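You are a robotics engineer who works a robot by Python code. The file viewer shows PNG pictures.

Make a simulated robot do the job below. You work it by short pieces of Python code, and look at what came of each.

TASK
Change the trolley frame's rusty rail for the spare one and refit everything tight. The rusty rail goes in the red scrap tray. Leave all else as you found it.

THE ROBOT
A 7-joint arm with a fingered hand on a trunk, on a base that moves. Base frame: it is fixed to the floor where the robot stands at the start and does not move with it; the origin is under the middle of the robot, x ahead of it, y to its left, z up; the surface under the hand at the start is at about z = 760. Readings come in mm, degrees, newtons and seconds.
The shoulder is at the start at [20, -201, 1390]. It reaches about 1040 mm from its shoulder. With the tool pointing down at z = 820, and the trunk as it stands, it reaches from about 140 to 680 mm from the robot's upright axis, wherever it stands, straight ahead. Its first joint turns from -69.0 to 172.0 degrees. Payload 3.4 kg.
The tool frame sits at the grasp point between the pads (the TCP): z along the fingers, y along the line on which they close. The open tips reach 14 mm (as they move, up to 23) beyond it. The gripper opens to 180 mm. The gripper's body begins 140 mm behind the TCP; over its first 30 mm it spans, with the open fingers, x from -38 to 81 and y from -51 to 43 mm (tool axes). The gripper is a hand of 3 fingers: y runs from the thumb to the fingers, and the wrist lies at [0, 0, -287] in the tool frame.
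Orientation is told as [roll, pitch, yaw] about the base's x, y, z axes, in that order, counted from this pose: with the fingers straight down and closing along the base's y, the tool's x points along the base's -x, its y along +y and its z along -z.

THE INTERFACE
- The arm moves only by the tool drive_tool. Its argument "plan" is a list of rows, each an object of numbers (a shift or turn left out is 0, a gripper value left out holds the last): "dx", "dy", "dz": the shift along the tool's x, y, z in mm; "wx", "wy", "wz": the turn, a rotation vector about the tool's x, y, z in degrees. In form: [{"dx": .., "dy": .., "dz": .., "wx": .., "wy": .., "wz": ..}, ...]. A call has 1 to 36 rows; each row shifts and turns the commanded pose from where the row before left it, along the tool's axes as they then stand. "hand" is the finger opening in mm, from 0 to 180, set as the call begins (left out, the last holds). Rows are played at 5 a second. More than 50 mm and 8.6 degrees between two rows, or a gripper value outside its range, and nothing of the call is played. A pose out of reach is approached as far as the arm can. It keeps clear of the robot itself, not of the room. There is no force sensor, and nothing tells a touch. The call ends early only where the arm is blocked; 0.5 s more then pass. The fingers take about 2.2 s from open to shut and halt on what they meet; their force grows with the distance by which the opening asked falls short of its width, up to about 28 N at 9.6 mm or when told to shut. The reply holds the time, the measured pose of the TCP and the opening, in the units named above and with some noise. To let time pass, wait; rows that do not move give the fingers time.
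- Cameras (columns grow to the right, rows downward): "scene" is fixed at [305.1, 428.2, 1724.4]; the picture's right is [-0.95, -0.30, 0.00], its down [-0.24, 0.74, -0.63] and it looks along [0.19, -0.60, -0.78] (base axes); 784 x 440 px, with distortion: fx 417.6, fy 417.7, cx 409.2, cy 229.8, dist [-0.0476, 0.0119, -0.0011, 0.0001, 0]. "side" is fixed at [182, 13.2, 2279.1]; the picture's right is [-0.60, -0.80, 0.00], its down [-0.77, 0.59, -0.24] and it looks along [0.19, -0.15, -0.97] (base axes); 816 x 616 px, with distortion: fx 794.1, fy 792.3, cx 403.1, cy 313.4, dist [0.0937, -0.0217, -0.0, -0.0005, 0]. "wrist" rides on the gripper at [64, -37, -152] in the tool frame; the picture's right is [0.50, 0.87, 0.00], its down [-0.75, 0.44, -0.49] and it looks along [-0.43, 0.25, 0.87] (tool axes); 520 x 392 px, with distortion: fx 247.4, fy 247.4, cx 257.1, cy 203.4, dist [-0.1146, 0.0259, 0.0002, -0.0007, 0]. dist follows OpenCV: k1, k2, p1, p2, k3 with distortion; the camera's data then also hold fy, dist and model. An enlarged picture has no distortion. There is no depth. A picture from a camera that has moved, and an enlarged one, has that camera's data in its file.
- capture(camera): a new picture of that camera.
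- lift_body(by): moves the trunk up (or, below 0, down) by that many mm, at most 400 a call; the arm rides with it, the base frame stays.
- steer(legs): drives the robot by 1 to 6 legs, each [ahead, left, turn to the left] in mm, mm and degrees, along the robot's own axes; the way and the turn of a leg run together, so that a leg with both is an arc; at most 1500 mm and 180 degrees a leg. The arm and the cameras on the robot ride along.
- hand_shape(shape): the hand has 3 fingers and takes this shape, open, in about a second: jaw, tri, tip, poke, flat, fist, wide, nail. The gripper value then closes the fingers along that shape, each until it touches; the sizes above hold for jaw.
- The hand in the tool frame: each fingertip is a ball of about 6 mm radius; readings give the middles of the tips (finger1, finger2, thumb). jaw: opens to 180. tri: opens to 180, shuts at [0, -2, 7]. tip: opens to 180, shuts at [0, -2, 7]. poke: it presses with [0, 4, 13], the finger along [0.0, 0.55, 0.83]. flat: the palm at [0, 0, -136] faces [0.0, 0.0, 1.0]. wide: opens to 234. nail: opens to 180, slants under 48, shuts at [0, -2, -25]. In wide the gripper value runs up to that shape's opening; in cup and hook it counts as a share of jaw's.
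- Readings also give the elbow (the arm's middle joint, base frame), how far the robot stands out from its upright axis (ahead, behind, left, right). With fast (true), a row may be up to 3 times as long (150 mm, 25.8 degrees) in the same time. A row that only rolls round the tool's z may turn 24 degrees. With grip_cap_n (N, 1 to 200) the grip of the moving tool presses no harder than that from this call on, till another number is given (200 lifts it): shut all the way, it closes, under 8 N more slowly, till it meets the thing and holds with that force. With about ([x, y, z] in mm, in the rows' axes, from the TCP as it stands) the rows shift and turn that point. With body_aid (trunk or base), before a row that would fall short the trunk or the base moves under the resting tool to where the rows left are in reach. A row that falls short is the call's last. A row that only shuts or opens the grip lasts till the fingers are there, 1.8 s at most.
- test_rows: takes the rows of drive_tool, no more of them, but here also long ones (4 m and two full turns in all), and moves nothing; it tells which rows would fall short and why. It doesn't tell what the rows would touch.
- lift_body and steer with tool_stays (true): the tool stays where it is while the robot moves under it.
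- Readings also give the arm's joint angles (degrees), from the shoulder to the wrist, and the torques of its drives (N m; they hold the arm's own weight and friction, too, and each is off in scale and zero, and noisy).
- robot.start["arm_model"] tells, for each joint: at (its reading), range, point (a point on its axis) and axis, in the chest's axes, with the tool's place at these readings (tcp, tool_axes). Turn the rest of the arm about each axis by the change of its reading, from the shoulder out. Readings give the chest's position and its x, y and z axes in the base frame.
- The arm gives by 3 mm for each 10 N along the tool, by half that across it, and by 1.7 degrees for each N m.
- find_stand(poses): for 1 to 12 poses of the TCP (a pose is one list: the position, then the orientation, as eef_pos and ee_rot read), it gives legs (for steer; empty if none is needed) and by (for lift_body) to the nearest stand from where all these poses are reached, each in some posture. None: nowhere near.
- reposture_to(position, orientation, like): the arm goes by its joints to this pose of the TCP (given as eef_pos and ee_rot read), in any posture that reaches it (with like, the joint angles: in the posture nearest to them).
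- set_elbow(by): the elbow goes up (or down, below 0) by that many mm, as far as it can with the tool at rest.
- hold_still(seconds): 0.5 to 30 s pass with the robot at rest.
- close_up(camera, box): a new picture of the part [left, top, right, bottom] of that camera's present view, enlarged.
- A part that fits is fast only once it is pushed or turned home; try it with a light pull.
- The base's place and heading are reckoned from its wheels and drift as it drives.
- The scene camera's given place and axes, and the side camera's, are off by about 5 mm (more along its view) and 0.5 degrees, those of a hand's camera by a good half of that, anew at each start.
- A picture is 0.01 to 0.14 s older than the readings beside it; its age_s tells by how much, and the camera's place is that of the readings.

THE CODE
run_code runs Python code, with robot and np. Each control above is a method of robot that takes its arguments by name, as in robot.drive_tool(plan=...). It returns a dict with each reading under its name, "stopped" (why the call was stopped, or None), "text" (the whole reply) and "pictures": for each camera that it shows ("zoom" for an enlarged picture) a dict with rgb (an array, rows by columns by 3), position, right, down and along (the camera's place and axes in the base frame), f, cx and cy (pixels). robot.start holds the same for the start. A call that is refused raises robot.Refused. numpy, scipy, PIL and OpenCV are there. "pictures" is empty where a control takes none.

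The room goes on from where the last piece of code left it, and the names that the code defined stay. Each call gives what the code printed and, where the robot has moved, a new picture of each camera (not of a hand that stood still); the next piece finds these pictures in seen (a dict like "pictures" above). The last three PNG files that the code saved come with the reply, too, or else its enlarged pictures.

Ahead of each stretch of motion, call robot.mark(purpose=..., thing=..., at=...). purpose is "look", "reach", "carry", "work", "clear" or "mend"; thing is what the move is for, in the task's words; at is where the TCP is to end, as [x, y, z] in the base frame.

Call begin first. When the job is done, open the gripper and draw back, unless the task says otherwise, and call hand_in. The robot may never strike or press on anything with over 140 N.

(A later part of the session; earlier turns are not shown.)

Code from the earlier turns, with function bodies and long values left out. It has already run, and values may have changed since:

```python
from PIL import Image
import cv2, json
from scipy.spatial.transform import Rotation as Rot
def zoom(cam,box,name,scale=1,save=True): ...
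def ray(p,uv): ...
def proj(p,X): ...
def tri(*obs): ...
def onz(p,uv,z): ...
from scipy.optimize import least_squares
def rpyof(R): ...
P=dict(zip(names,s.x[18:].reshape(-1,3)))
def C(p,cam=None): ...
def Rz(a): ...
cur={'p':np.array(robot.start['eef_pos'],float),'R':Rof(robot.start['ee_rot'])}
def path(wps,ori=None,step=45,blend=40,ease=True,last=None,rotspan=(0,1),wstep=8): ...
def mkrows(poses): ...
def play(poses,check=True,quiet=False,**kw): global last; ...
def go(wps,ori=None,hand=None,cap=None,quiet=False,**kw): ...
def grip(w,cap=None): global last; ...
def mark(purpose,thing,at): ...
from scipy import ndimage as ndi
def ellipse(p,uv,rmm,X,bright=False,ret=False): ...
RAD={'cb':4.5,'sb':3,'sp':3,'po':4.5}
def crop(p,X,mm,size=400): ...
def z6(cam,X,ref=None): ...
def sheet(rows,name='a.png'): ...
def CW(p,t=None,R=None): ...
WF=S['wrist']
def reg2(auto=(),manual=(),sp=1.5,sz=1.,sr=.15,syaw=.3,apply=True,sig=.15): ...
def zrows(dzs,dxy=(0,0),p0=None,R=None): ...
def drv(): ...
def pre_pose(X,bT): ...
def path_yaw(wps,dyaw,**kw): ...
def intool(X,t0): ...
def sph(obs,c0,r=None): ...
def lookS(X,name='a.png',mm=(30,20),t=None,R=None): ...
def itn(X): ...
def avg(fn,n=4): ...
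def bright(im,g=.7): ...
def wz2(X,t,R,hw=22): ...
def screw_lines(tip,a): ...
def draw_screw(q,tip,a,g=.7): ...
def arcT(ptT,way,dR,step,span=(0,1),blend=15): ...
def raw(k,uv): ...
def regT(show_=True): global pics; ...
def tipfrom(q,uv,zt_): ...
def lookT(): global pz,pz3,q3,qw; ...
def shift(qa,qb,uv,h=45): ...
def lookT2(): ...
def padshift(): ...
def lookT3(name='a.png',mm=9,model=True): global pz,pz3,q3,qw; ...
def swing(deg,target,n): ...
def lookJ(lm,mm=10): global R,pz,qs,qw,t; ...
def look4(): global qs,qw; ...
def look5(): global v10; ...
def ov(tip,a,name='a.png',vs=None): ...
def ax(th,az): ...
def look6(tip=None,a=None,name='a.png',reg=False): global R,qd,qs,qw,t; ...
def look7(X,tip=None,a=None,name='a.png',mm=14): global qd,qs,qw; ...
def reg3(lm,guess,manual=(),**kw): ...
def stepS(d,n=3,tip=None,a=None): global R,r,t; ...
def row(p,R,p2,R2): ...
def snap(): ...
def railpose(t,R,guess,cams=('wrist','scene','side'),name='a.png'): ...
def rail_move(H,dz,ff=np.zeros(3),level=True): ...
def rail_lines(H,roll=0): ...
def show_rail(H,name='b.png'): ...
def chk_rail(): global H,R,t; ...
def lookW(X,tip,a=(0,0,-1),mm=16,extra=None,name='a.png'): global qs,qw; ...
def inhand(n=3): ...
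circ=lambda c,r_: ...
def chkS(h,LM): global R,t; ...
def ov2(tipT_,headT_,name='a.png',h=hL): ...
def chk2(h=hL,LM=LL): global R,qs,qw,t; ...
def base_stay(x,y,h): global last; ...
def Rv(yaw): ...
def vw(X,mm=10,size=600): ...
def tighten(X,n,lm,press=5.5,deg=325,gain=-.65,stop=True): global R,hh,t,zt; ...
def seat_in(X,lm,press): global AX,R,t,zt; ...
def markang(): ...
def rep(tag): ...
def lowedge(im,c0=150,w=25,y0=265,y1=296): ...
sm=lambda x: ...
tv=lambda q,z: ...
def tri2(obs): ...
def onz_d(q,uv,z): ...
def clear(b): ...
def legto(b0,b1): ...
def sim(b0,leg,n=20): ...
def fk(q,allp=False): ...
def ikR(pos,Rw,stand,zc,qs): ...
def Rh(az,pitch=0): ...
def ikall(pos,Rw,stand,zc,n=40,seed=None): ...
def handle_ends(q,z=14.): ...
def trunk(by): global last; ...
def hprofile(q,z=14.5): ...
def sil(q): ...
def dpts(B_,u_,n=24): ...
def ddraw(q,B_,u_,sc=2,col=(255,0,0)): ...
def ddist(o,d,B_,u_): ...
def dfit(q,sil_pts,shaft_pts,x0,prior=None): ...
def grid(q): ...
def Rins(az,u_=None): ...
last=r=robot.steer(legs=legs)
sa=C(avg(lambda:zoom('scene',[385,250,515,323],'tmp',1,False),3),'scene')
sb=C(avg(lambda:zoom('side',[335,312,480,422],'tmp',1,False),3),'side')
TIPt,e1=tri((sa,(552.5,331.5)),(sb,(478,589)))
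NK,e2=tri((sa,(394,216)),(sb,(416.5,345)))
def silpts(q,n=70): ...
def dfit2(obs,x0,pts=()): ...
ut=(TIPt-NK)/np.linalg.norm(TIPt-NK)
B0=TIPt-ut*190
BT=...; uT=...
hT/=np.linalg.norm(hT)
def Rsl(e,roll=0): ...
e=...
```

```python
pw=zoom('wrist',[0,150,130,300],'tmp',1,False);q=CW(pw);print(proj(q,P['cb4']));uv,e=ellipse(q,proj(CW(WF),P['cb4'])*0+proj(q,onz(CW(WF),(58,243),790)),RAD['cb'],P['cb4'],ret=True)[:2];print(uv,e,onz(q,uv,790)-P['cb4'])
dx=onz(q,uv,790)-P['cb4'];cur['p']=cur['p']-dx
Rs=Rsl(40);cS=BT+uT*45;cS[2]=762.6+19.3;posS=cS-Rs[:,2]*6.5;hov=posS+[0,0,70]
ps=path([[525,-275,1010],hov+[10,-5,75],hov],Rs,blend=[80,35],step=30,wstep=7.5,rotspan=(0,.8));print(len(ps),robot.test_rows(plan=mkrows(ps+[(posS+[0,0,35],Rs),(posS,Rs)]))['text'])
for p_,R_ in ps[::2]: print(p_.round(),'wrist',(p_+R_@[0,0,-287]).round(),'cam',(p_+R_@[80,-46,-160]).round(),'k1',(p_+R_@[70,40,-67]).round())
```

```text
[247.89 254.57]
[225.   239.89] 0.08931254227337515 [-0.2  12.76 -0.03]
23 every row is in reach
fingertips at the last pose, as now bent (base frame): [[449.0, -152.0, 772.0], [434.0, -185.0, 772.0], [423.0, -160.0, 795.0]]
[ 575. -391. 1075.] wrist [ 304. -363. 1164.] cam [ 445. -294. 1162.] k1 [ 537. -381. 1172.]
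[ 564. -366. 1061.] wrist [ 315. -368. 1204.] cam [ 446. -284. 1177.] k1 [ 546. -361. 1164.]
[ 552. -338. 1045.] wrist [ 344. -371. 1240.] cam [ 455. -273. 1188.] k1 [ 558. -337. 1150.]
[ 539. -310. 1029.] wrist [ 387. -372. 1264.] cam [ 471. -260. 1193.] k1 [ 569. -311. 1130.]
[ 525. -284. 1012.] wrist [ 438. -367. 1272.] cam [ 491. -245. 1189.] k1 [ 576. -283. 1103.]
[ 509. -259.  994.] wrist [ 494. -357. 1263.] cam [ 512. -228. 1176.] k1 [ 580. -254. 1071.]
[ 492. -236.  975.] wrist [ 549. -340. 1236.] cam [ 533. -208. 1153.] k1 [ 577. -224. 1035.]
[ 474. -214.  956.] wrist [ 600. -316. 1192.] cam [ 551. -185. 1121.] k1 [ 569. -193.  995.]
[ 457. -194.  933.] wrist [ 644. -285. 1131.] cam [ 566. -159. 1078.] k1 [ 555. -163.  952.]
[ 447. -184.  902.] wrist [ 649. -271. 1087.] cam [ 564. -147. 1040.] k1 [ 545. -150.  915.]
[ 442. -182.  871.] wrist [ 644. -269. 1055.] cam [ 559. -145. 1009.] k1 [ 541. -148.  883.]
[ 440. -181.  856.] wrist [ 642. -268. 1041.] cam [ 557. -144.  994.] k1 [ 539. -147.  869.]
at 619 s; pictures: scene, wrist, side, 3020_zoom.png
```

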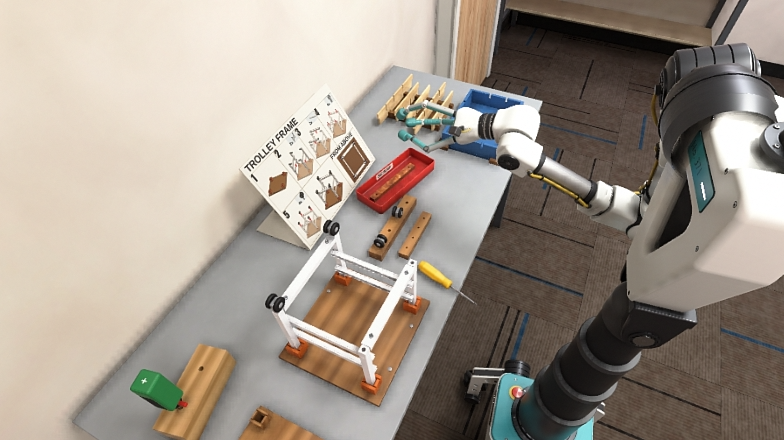

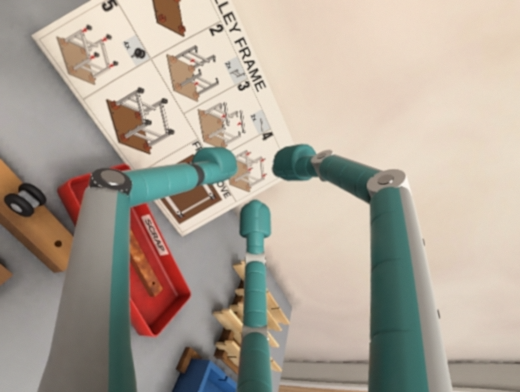

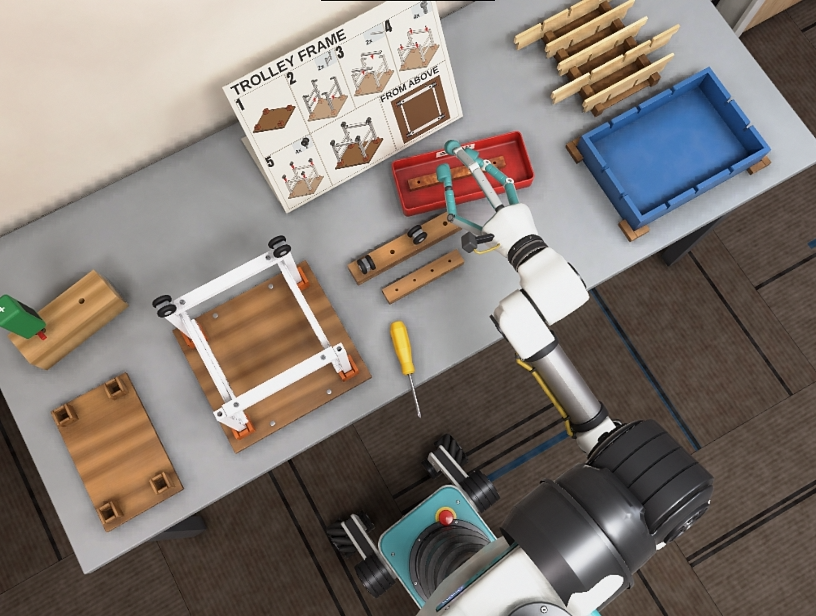

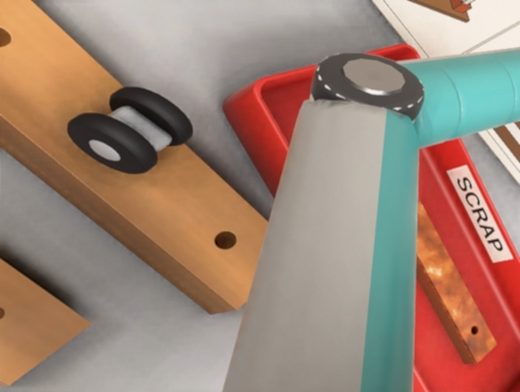

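```python
mark('mend','the fallen screwdriver',hov)
r=play(ps,hand=56,grip_cap_n=15);print(r['elbow'],r['fingertips'])
w=CW(WF)
for k in('bolt1','bolt2','bolt3','sb1','postR','cb2'): print(k,proj(w,P[k]).round())
pw=zoom('wrist',[110,40,370,236],'tmp',1,False);q=CW(pw);sheet([[ddraw(q,BT,uT)]])
```

```text
t 624.5 pos [ 441.7 -167.7  854.4] d [ 1.27 12.97 -1.68] rot [-49.8, -0.3, -113.0] w 54.9 stop None
   q [49.9, 32.1, -68.1, 70.3, 101.0, -104.6, 59.8] tq [15.1, 6.34, 7.86, 3.99, 0.09, -0.32, 0.02] chest [36.0, -8.0, 1388.4]
[323.9, -381.2, 1179.0] [[28.9, 16.7, 7.4], [-29.7, 16.6, 7.6], [-0.4, -35.0, 8.0]]
bolt1 [369.   9.]
bolt2 [27569. -6768.]
bolt3 [ 448. -185.]
sb1 [385. 295.]
postR [ -16. -650.]
cb2 [459. 401.]
at 624 s; pictures: scene, wrist, side, a.png
```

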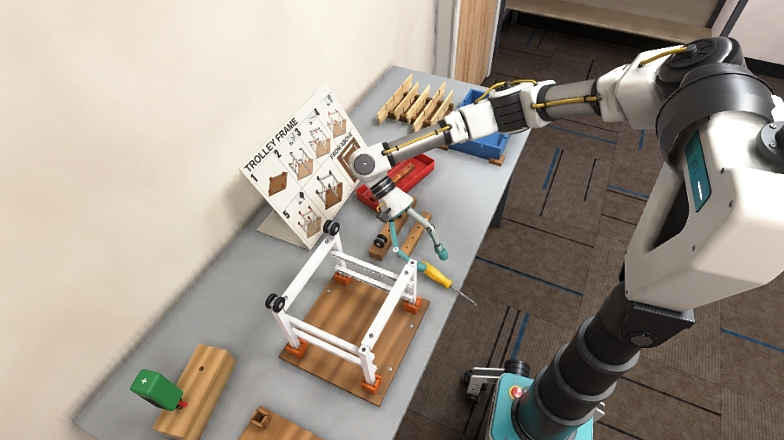

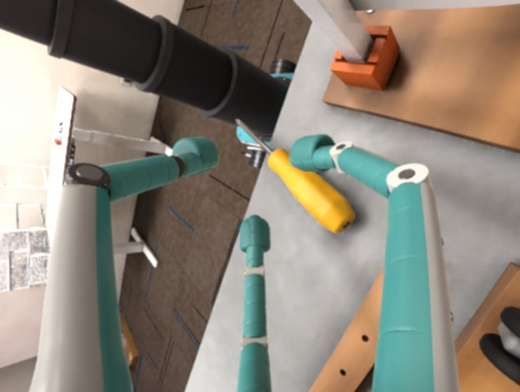

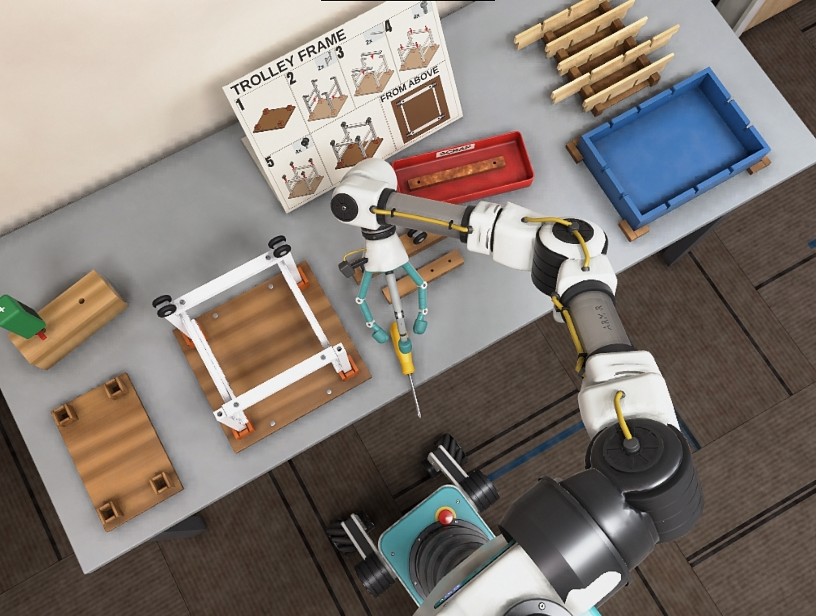

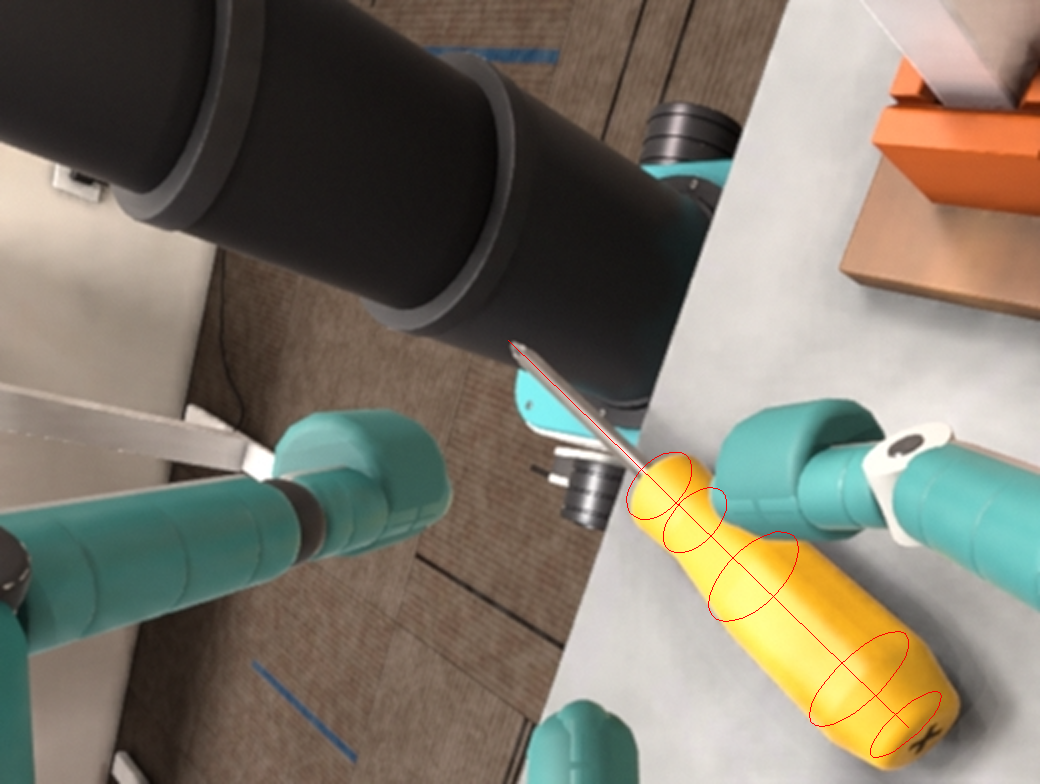

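```python
man=[(BT,pw,(927/2,740/2)),(TIPt,pw,(512/2,343/2))]
t,R=reg2(['sb2','sb3'],man,sp=6,sz=6,sr=.4,syaw=1,sig=.3,apply=False);dR=Rot.from_matrix(R@cur['R'].T).as_rotvec(degrees=True);print(dR,np.array(last['eef_pos'])-t)
cur['p']=t.copy();cur['R']=R.copy()
tg=posS+[0,0,9];mark('mend','the fallen screwdriver',posS)
r=go([tg+[0,0,30],tg],Rs,step=20,blend=12,rotspan=(0,.6))
pw=zoom('wrist',[170,110,350,246],'tmp',1,False);q=CW(pw);sheet([[ddraw(q,BT,uT)]],'a.png')
sheet([[crop(C(z6(c,posS)),posS,60,700)['rgb'] for c in('scene','side')]],'b.png')
```

```text
reg [-5.65  1.35 -1.35 -0.14 -0.73  0.08] res [ 0.21  0.28  0.   -0.12 -0.62 -0.16  0.2  -0.01] -> [ 434.78 -179.32  854.72] [ -49.27    0.16 -113.2 ]
[-0.14 -0.73  0.08] [ 6.92 11.62 -0.32]
t 625.9 pos [ 445.9 -168.   793.8] d [ 5.47 12.67 -1.28] rot [-50.7, -0.6, -113.0] w 54.9 stop None
   q [48.7, 24.3, -69.4, 53.7, 96.7, -103.2, 49.5] tq [15.57, 5.46, 5.79, 3.53, -0.2, -0.45, 0.01] chest [36.1, -7.6, 1388.4]
at 626 s; pictures: scene, wrist, side, a.png, b.png
```

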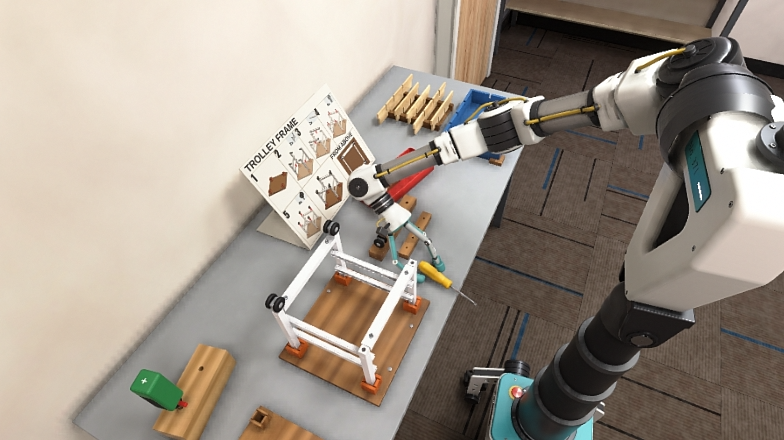

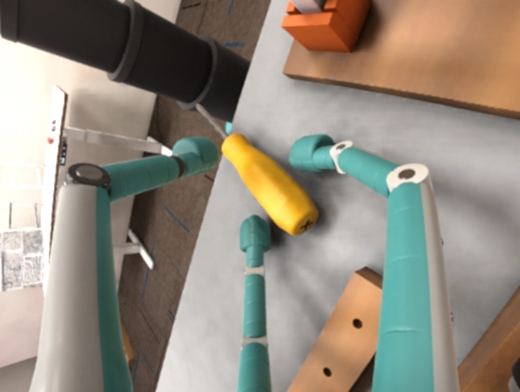

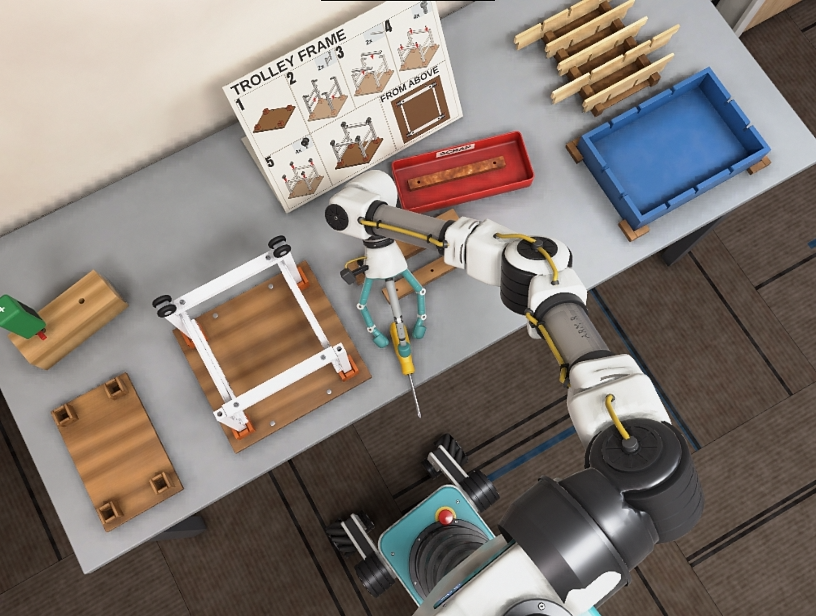

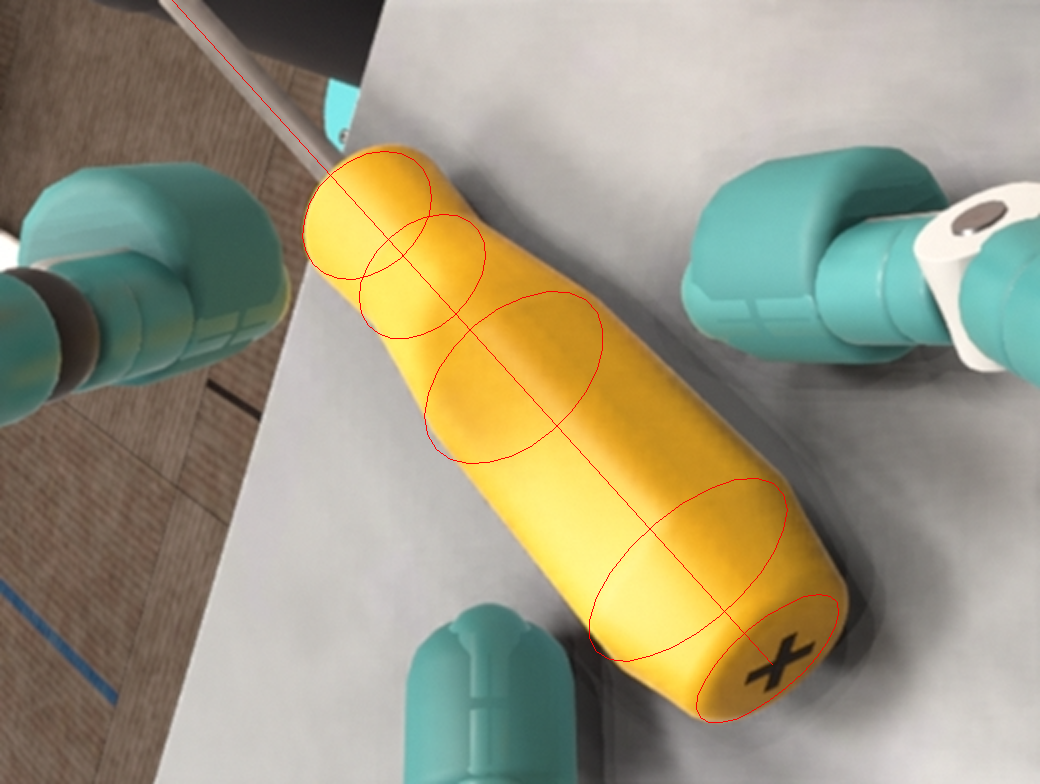

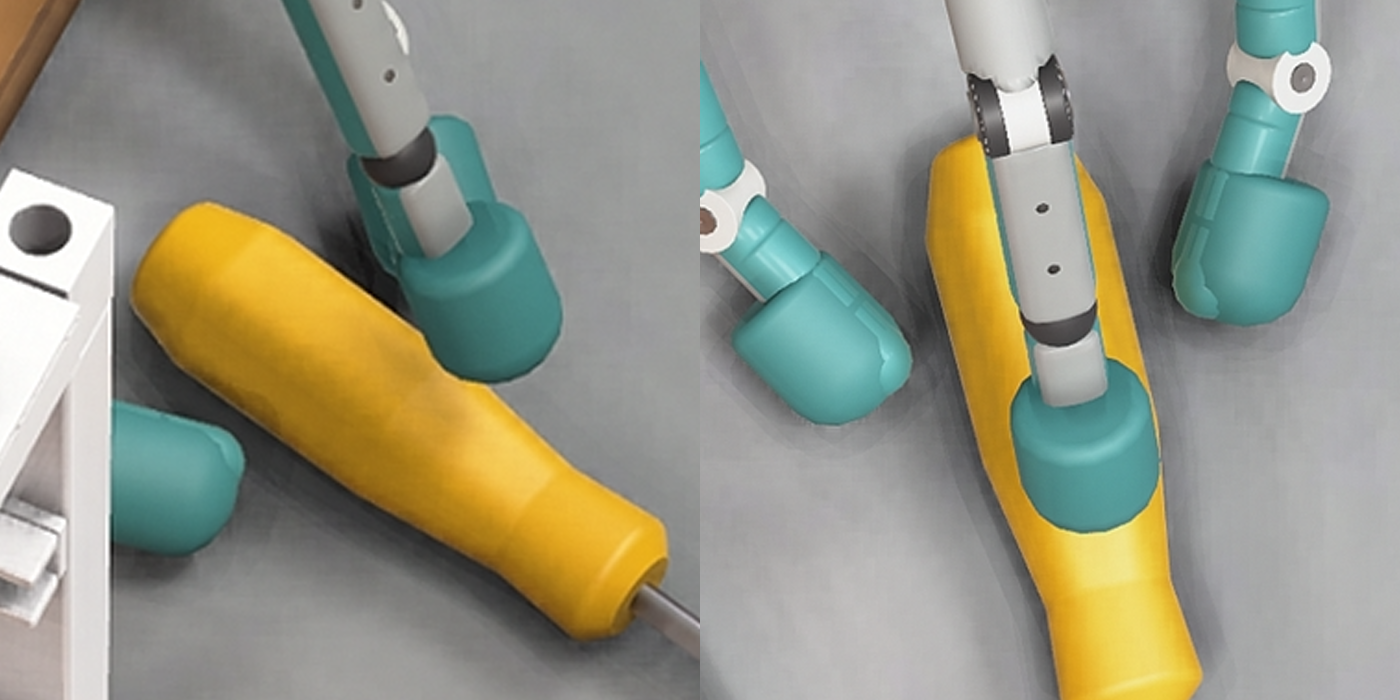

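```python
t,R=reg2(['sb2','sb3'],[(BT,pw,(780/2,663/2))],sp=2,sz=2,sr=.3,syaw=.3,sig=.2,apply=False);cur['p']=t.copy()
r=go([posS],step=5,hand=49)
t,R=reg2(['sb2','sb3'],sp=1,sz=1.5,sr=.15,syaw=.15,sig=.2,apply=False);print(t-posS,'ball heights',[round((t+R@f)[2]-762.6,1) for f in r['fingertips']])
r=grip(22,15)
pw=zoom('wrist',[170,110,350,246],'tmp',1,False);q=CW(pw,t,R);sheet([[ddraw(q,BT,uT)]],'a.png')
sheet([[crop(C(z6(c,posS)),posS,60,700)['rgb'] for c in('scene','side')]],'b.png')
```

```text
skip sb3
reg [-0.84 -0.63  0.24  0.14  0.1   0.27] res [ 0.07 -0.02 -0.1   0.02] -> [ 439.59 -181.31  795.32] [ -50.15    0.09 -113.  ]
t 626.9 pos [ 447.4 -168.2  785. ] d [ 6.97 12.47 -1.08] rot [-50.7, -0.6, -113.1] w 50.1 stop None
   q [48.7, 22.7, -69.6, 50.4, 95.9, -102.9, 47.7] tq [16.23, 4.65, 5.55, 3.25, -0.21, -0.49, -0.04] chest [36.2, -7.5, 1388.4]
skip sb3
reg [ 0.59  0.14 -0.6   0.01  0.01  0.03] res [0.02 0.  ] -> [ 441.02 -180.53  785.48] [ -50.01    0.01 -113.25]
[ 0.59  0.14 -0.6 ] ball heights [np.float64(6.9), np.float64(7.4), np.float64(42.4)]
t 628.0 pos [ 447.1 -168.7  785.1] d [ 6.67 11.97 -0.98] rot [-50.7, -0.6, -113.1] w 32.0 stop None
   q [48.7, 22.8, -69.6, 50.5, 95.9, -102.9, 47.7] tq [16.49, 3.87, 5.87, 2.86, -0.15, -0.58, -0.1] chest [36.0, -7.5, 1388.4]
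   tips [[17.7, 7.9, 6.1], [-18.3, 8.0, 6.2], [-0.4, -15.8, 4.1]]
at 628 s; pictures: scene, wrist, side, a.png, b.png
```

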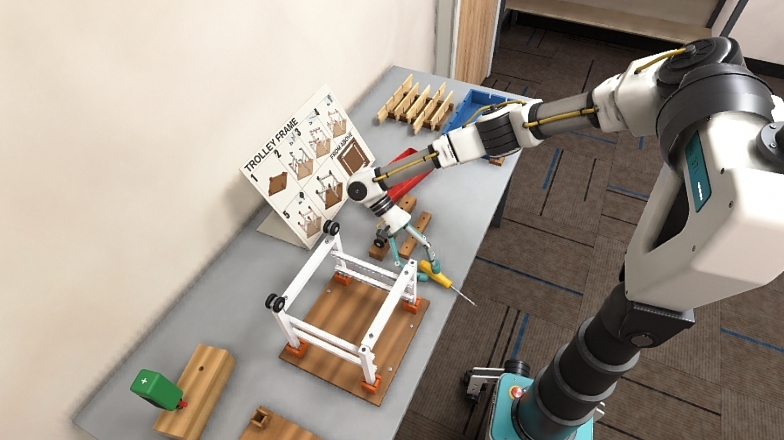

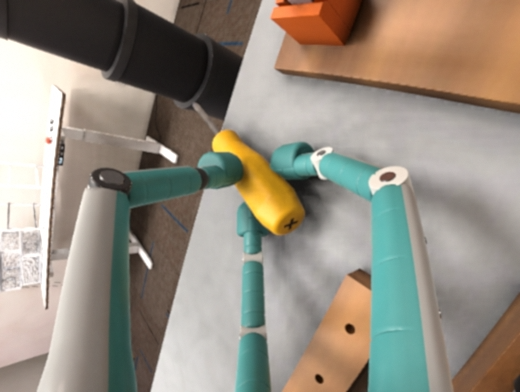

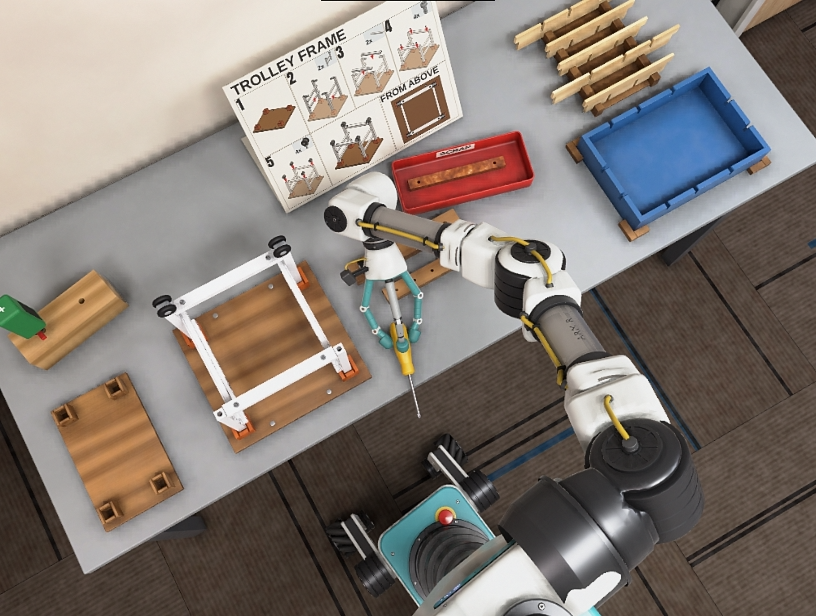

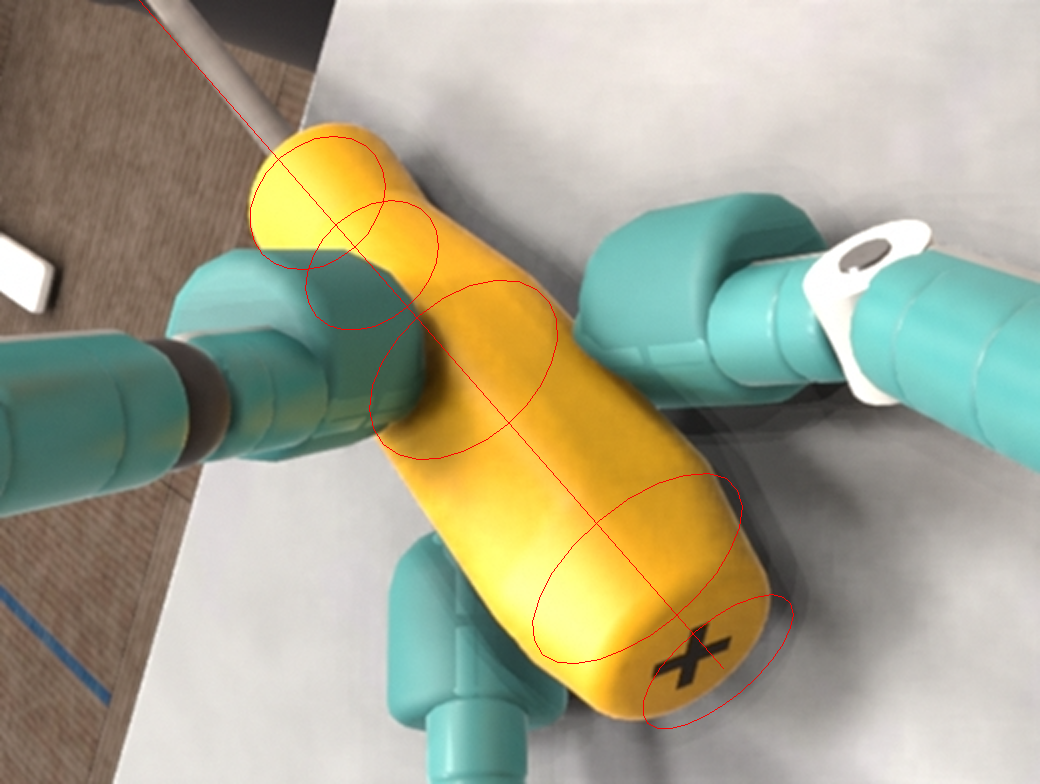

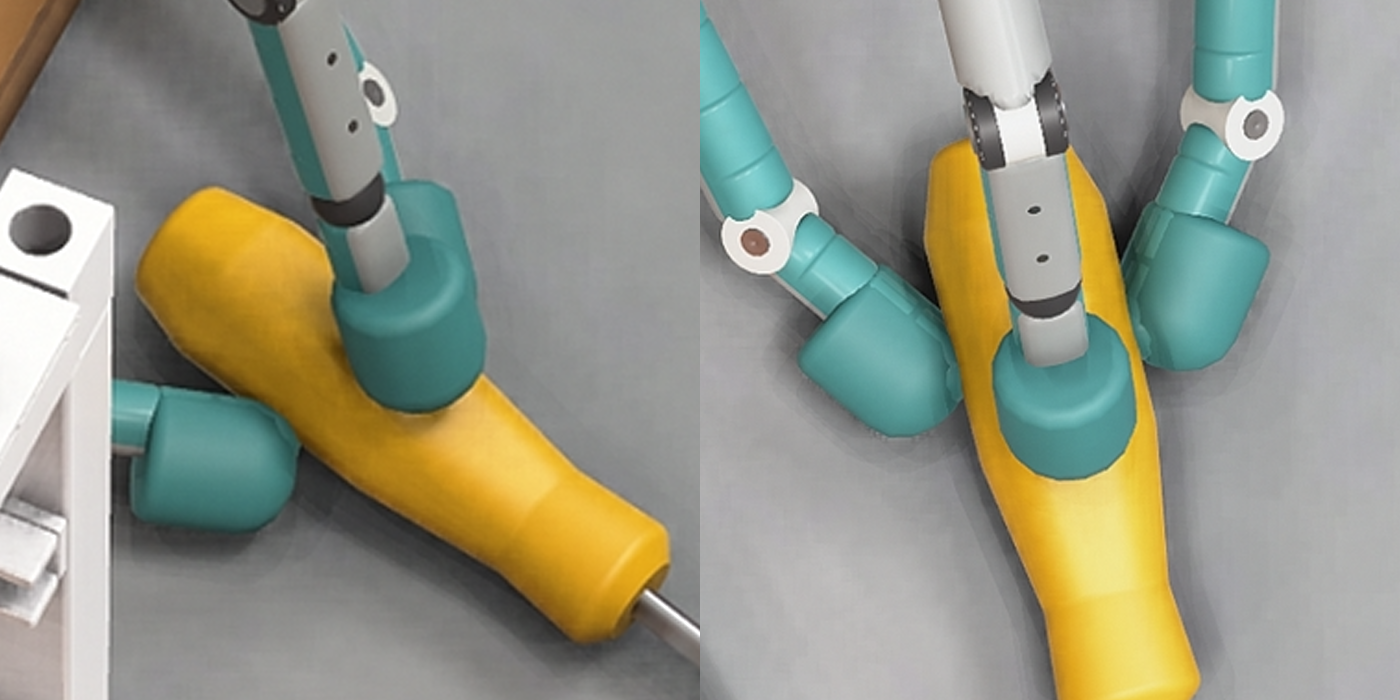

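```python
mark('mend','the fallen screwdriver',cur['p']+[0,0,16])
r=play(zrows([2,5,9,13,16]));print(r['fingertips'])
def infit(x0=None,name='a.png'):
    """held driver from the two fixed cameras (tip, neck line) and the wrist camera (mark)"""
    pw=zoom('wrist',[170,100,350,236],'tmp',1,False);Image.fromarray(pw['rgb']).resize((1040,784),Image.BICUBIC).save(name);return pw
pw=infit()
Xc=cur['p']+hT*50
va=crop(C(z6('scene',Xc)),Xc,110,800);vb=crop(C(z6('side',Xc)),Xc,110,800);sheet([[va['rgb'],vb['rgb']]],'b.png')
```

```text
t 629.5 pos [ 447.5 -168.3  801.6] d [ 7.07 12.37 -0.48] rot [-50.6, -0.5, -113.1] w 30.6 stop None
   q [49.3, 24.9, -70.2, 54.9, 97.6, -103.0, 50.4] tq [16.38, 4.1, 6.16, 2.98, 0.16, -0.59, -0.06] chest [37.0, -8.0, 1390.3]
[[17.7, 7.9, 6.1], [-17.5, 8.2, 6.6], [-0.2, -15.0, 4.3]]
at 629 s; pictures: scene, wrist, side, a.png, b.png
```

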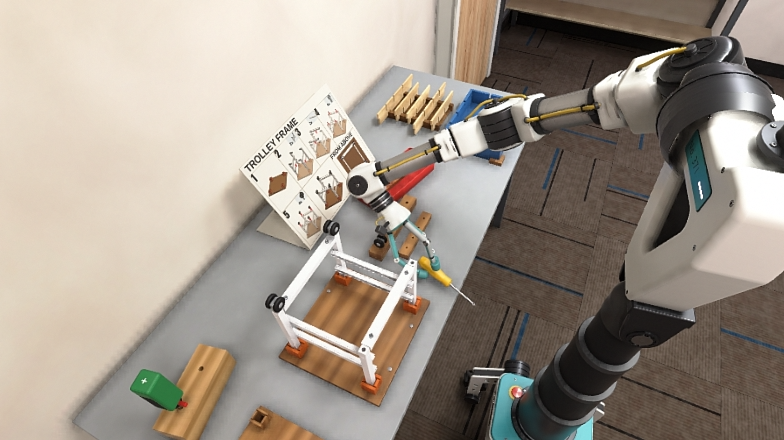

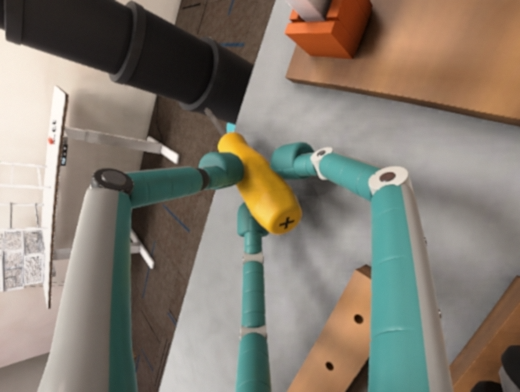

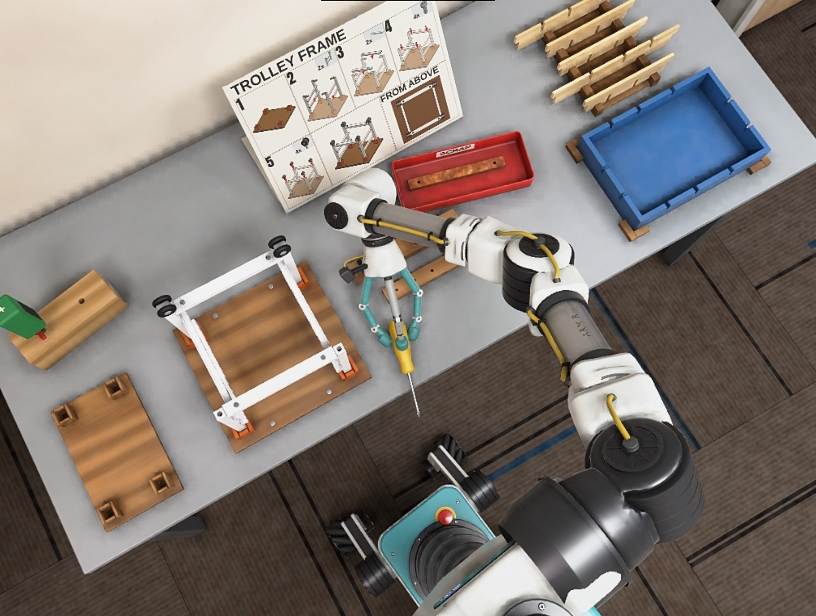

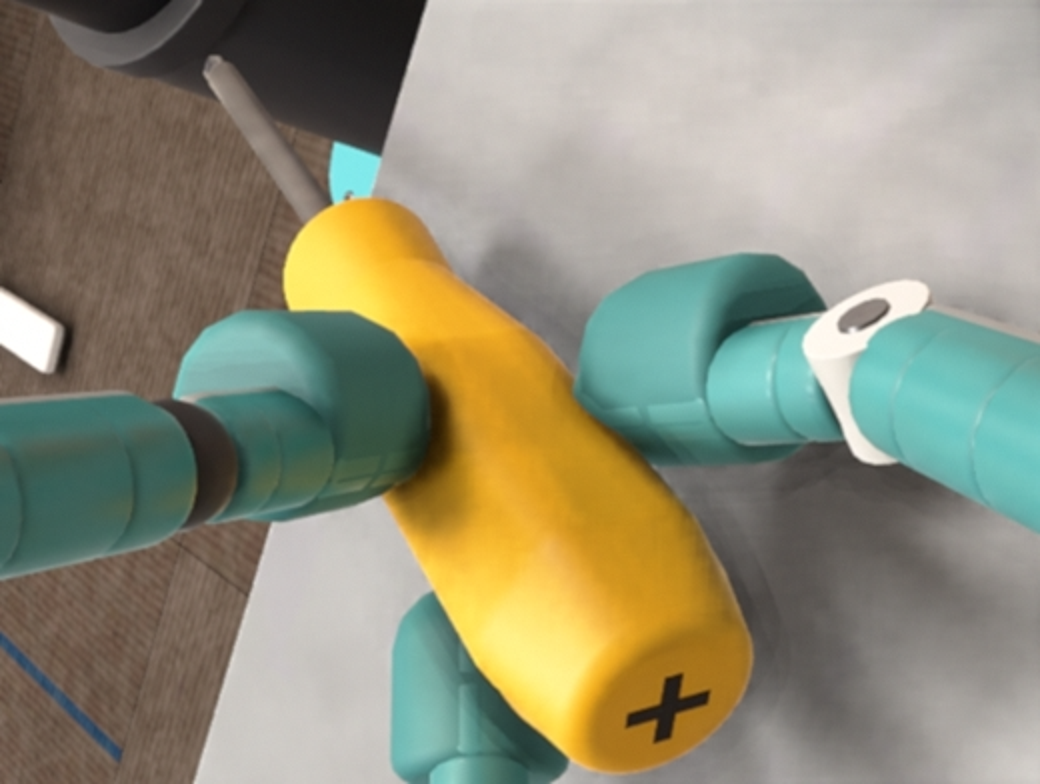

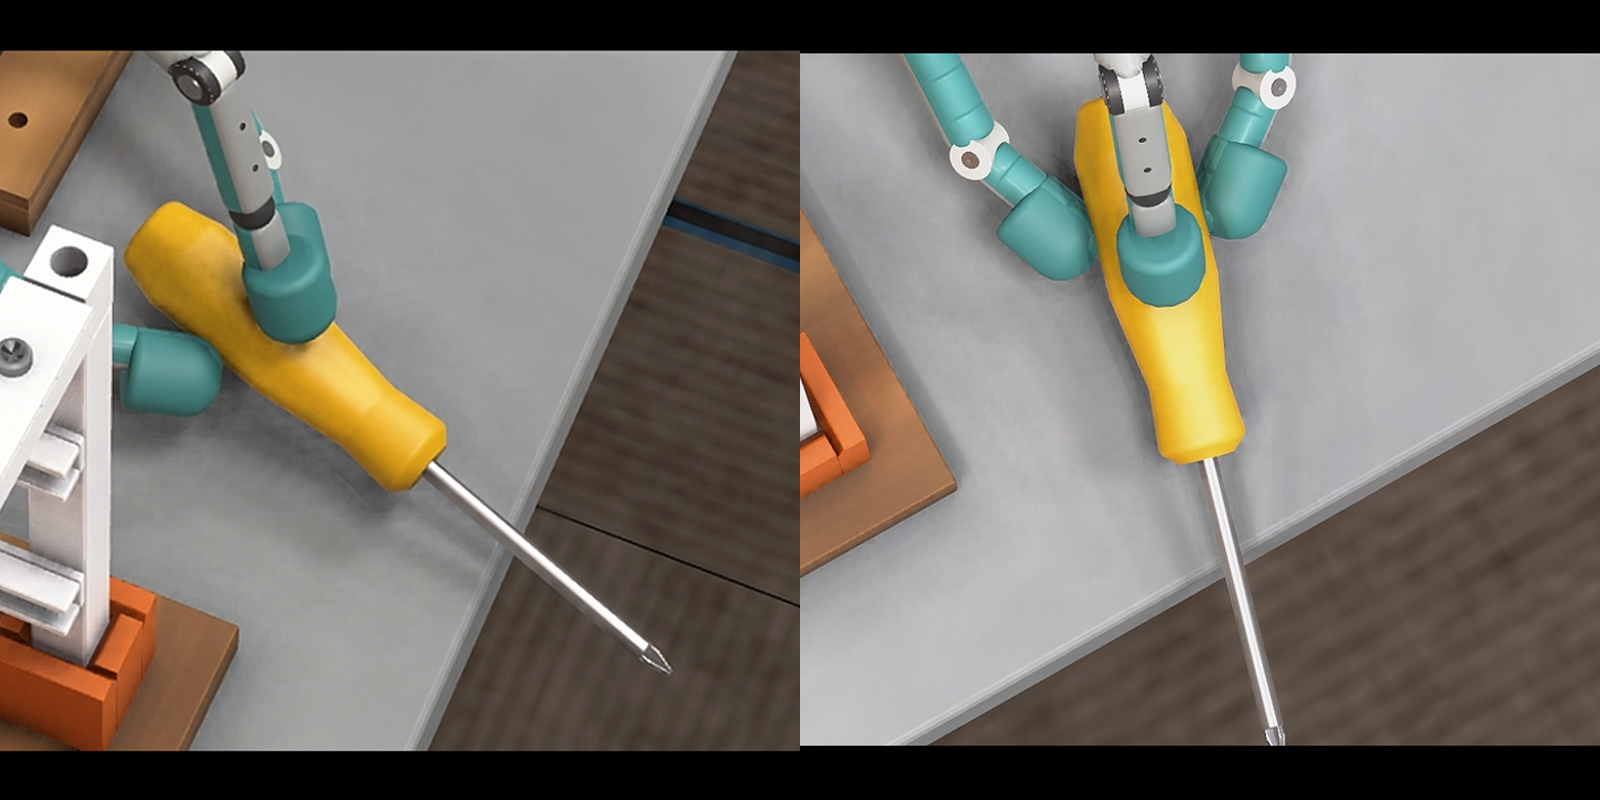

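```python
t,R=reg2(['sb2','sb3'],sp=1,sz=1,sr=.15,syaw=.15,sig=.2,apply=False)
vb2=crop(C(z6('side',Xc+hT*60)),Xc+hT*60,110,800)
Tp,e1=tri((va,(671,673)),(CW(pw,t,R),(210/2,62/2)));Nk,e2=tri((va,(431,464)),(vb,(1210-800,460)));Bm=CW(pw,t,R);o,d=ray(Bm,(668/2,707/2))
uu=(Tp-Nk)/np.linalg.norm(Tp-Nk);Bq=Tp-uu*190;print(Tp,e1,Nk,e2,np.linalg.norm(Tp-Nk),'butt off ray',np.linalg.norm(np.cross(Bq-o,d)))
Bq=o+d*((Bq-o)@d);uu=(Tp-Bq)/np.linalg.norm(Tp-Bq);Bh,uh=R.T@(Bq-t),R.T@uu;print(Bh,uh,np.degrees(np.arccos(uh[2])),np.linalg.norm(Tp-Bq))
def Rupr(R_,u_):
    w_=R_@u_;ax_=np.cross(w_,[0,0,-1.]);return Rot.from_rotvec(ax_/np.linalg.norm(ax_)*np.arccos(-w_[2])).as_matrix()@R_
Ru=Rupr(cur['R'],uh);tipH=Bh+uh*190;tg=P['cb2']+[0,0,22]-Ru@tipH;print(tg,rpyof(Ru))
ps=path([[470,-205,900],[515,-245,985],tg+[0,0,28],tg],Ru,blend=[50,40,20],step=20,wstep=5,rotspan=(.03,.72));print(len(ps),robot.test_rows(plan=mkrows(ps[:36]))['text'])
for p_,R_ in ps[::2]: print(p_.round(),'tip',(p_+R_@tipH).round(),'wrist',(p_+R_@[0,0,-287]).round(),'cam',(p_+R_@[80,-46,-160]).round())
```

```text
skip sb3
reg [ 1.04  0.33 -0.48  0.02  0.01  0.05] res [0.04 0.  ] -> [ 441.47 -180.35  801.6 ] [ -50.01    0.02 -113.23]
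[ 306.27 -122.88  762.15] [0.38, 0.38] [ 382.62 -155.17  782.9 ] [0.41, 0.41] 85.45725783838073 butt off ray 2.4405201288857925
[  2.15  20.68 -32.92] [-0.01 -0.44  0.9 ] 26.424610722035023 190.7649504616049
[ 589.93 -275.42  963.31] [  26.41    0.8  -112.64]
25 every row is in reach
fingertips at the last pose, as now bent (base frame): [[615.0, -249.0, 959.0], [602.0, -282.0, 958.0], [588.0, -258.0, 949.0]]
[ 442. -182.  807.] tip [ 307. -125.  768.] wrist [ 644. -269.  992.] cam [ 559. -145.  945.]
[ 449. -187.  829.] tip [ 320. -133.  772.] wrist [ 627. -265. 1040.] cam [ 549. -144.  978.]
[ 456. -194.  854.] tip [ 338. -143.  774.] wrist [ 600. -256. 1095.] cam [ 532. -140. 1014.]
[ 464. -200.  879.] tip [ 360. -156.  778.] wrist [ 568. -247. 1142.] cam [ 515. -136. 1044.]
[ 474. -208.  902.] tip [ 387. -171.  784.] wrist [ 535. -237. 1181.] cam [ 498. -133. 1069.]
[ 484. -217.  925.] tip [ 417. -188.  793.] wrist [ 501. -228. 1212.] cam [ 483. -132. 1089.]
[ 495. -227.  947.] tip [ 449. -207.  805.] wrist [ 468. -219. 1233.] cam [ 469. -131. 1103.]
[ 508. -238.  968.] tip [ 486. -227.  819.] wrist [ 437. -212. 1245.] cam [ 459. -132. 1111.]
[ 528. -249.  982.] tip [ 529. -248.  831.] wrist [ 415. -206. 1242.] cam [ 457. -135. 1109.]
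[ 551. -260.  988.] tip [ 556. -260.  837.] wrist [ 432. -214. 1245.] cam [ 478. -144. 1112.]
[ 576. -270.  990.] tip [ 580. -270.  839.] wrist [ 457. -224. 1247.] cam [ 502. -154. 1114.]
[ 590. -275.  975.] tip [ 594. -275.  823.] wrist [ 471. -230. 1232.] cam [ 516. -160. 1099.]
[ 590. -275.  963.] tip [ 594. -275.  812.] wrist [ 471. -230. 1220.] cam [ 516. -160. 1087.]
at 629 s; pictures: scene, wrist, side, 3050_zoom.png, 3051_zoom.png
```

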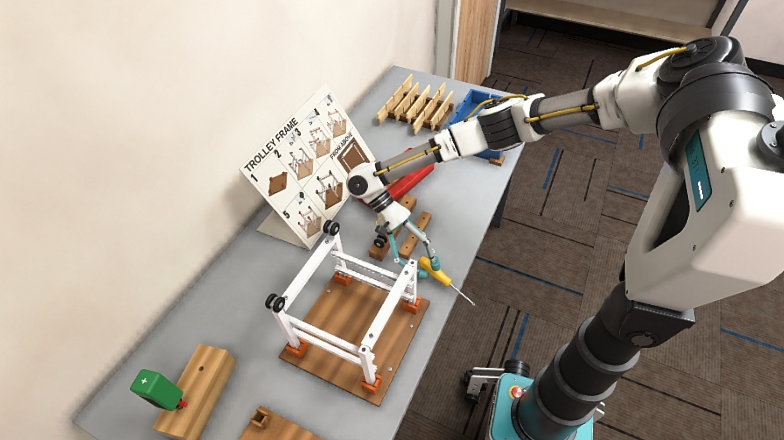

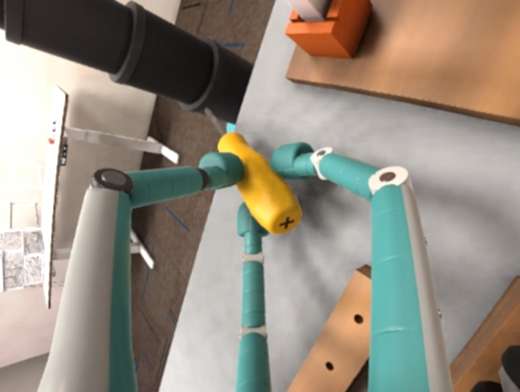

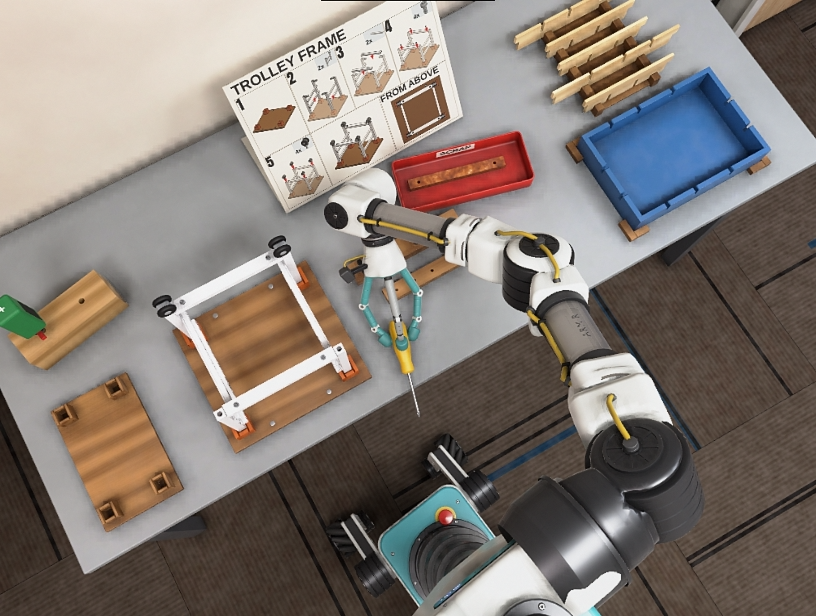

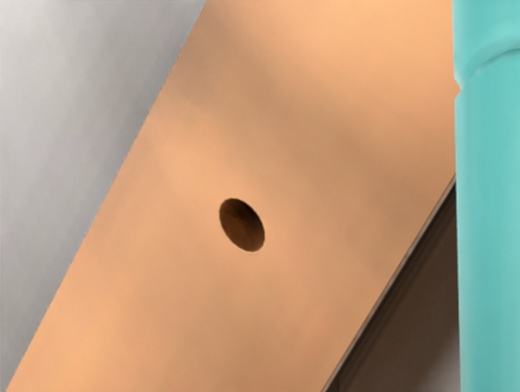

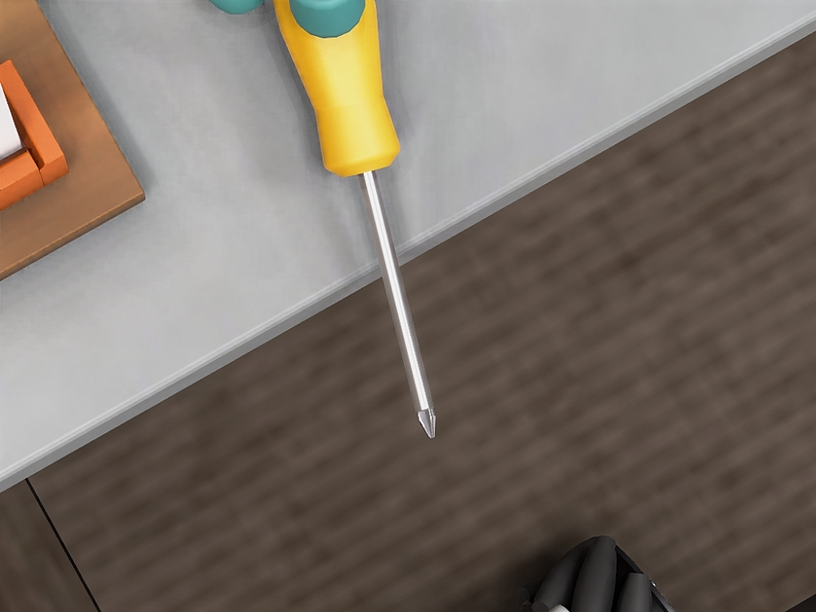

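```python
ps=path([[468,-205,915],[515,-250,1000],tg+[0,0,36],tg],Ru,blend=[50,40,22],step=20,wstep=5,rotspan=(.13,.75))
print(min((p_+R_@tipH)[2] for p_,R_ in ps[3:]),len(ps))
mark('mend','the fallen screwdriver',tg)
r=play(ps);print(r['fingertips'])
t,R=reg2(['cb4','sb2','sb3','sb4','cb2'],sp=4,sz=3,sr=.5,syaw=.5,sig=.2,apply=False)
pw=infit();Xc=P['cb2']+[0,0,50]
va=crop(C(z6('scene',Xc)),Xc,80,800);vb=crop(C(z6('side',Xc)),Xc,80,800);sheet([[va['rgb'],vb['rgb']]],'b.png')
```

```text
802.6077637032956 27
t 635.5 pos [ 600.2 -263.5  959.3] d [10.27 11.92 -4.01] rot [25.9, 0.5, -112.5] w 30.1 stop None
   q [50.5, 54.7, -76.2, 121.3, 34.8, -84.7, 90.6] tq [10.95, 9.61, 9.41, 3.89, -1.66, 0.09, 0.0] chest [36.3, -9.2, 1390.0]
[[17.1, 9.4, 6.1], [-16.3, 9.0, 6.4], [-0.7, -14.5, 5.1]]
bad cb4 1.09
reg [ 4.13 -1.76 -1.67 -0.04 -0.11 -0.36] res [ 0.1   0.04  0.    0.04 -0.08 -0.03 -0.02 -0.05] -> [ 594.06 -277.17  961.64] [  26.53    0.81 -113.  ]
at 635 s; pictures: scene, wrist, side, a.png, b.png
```

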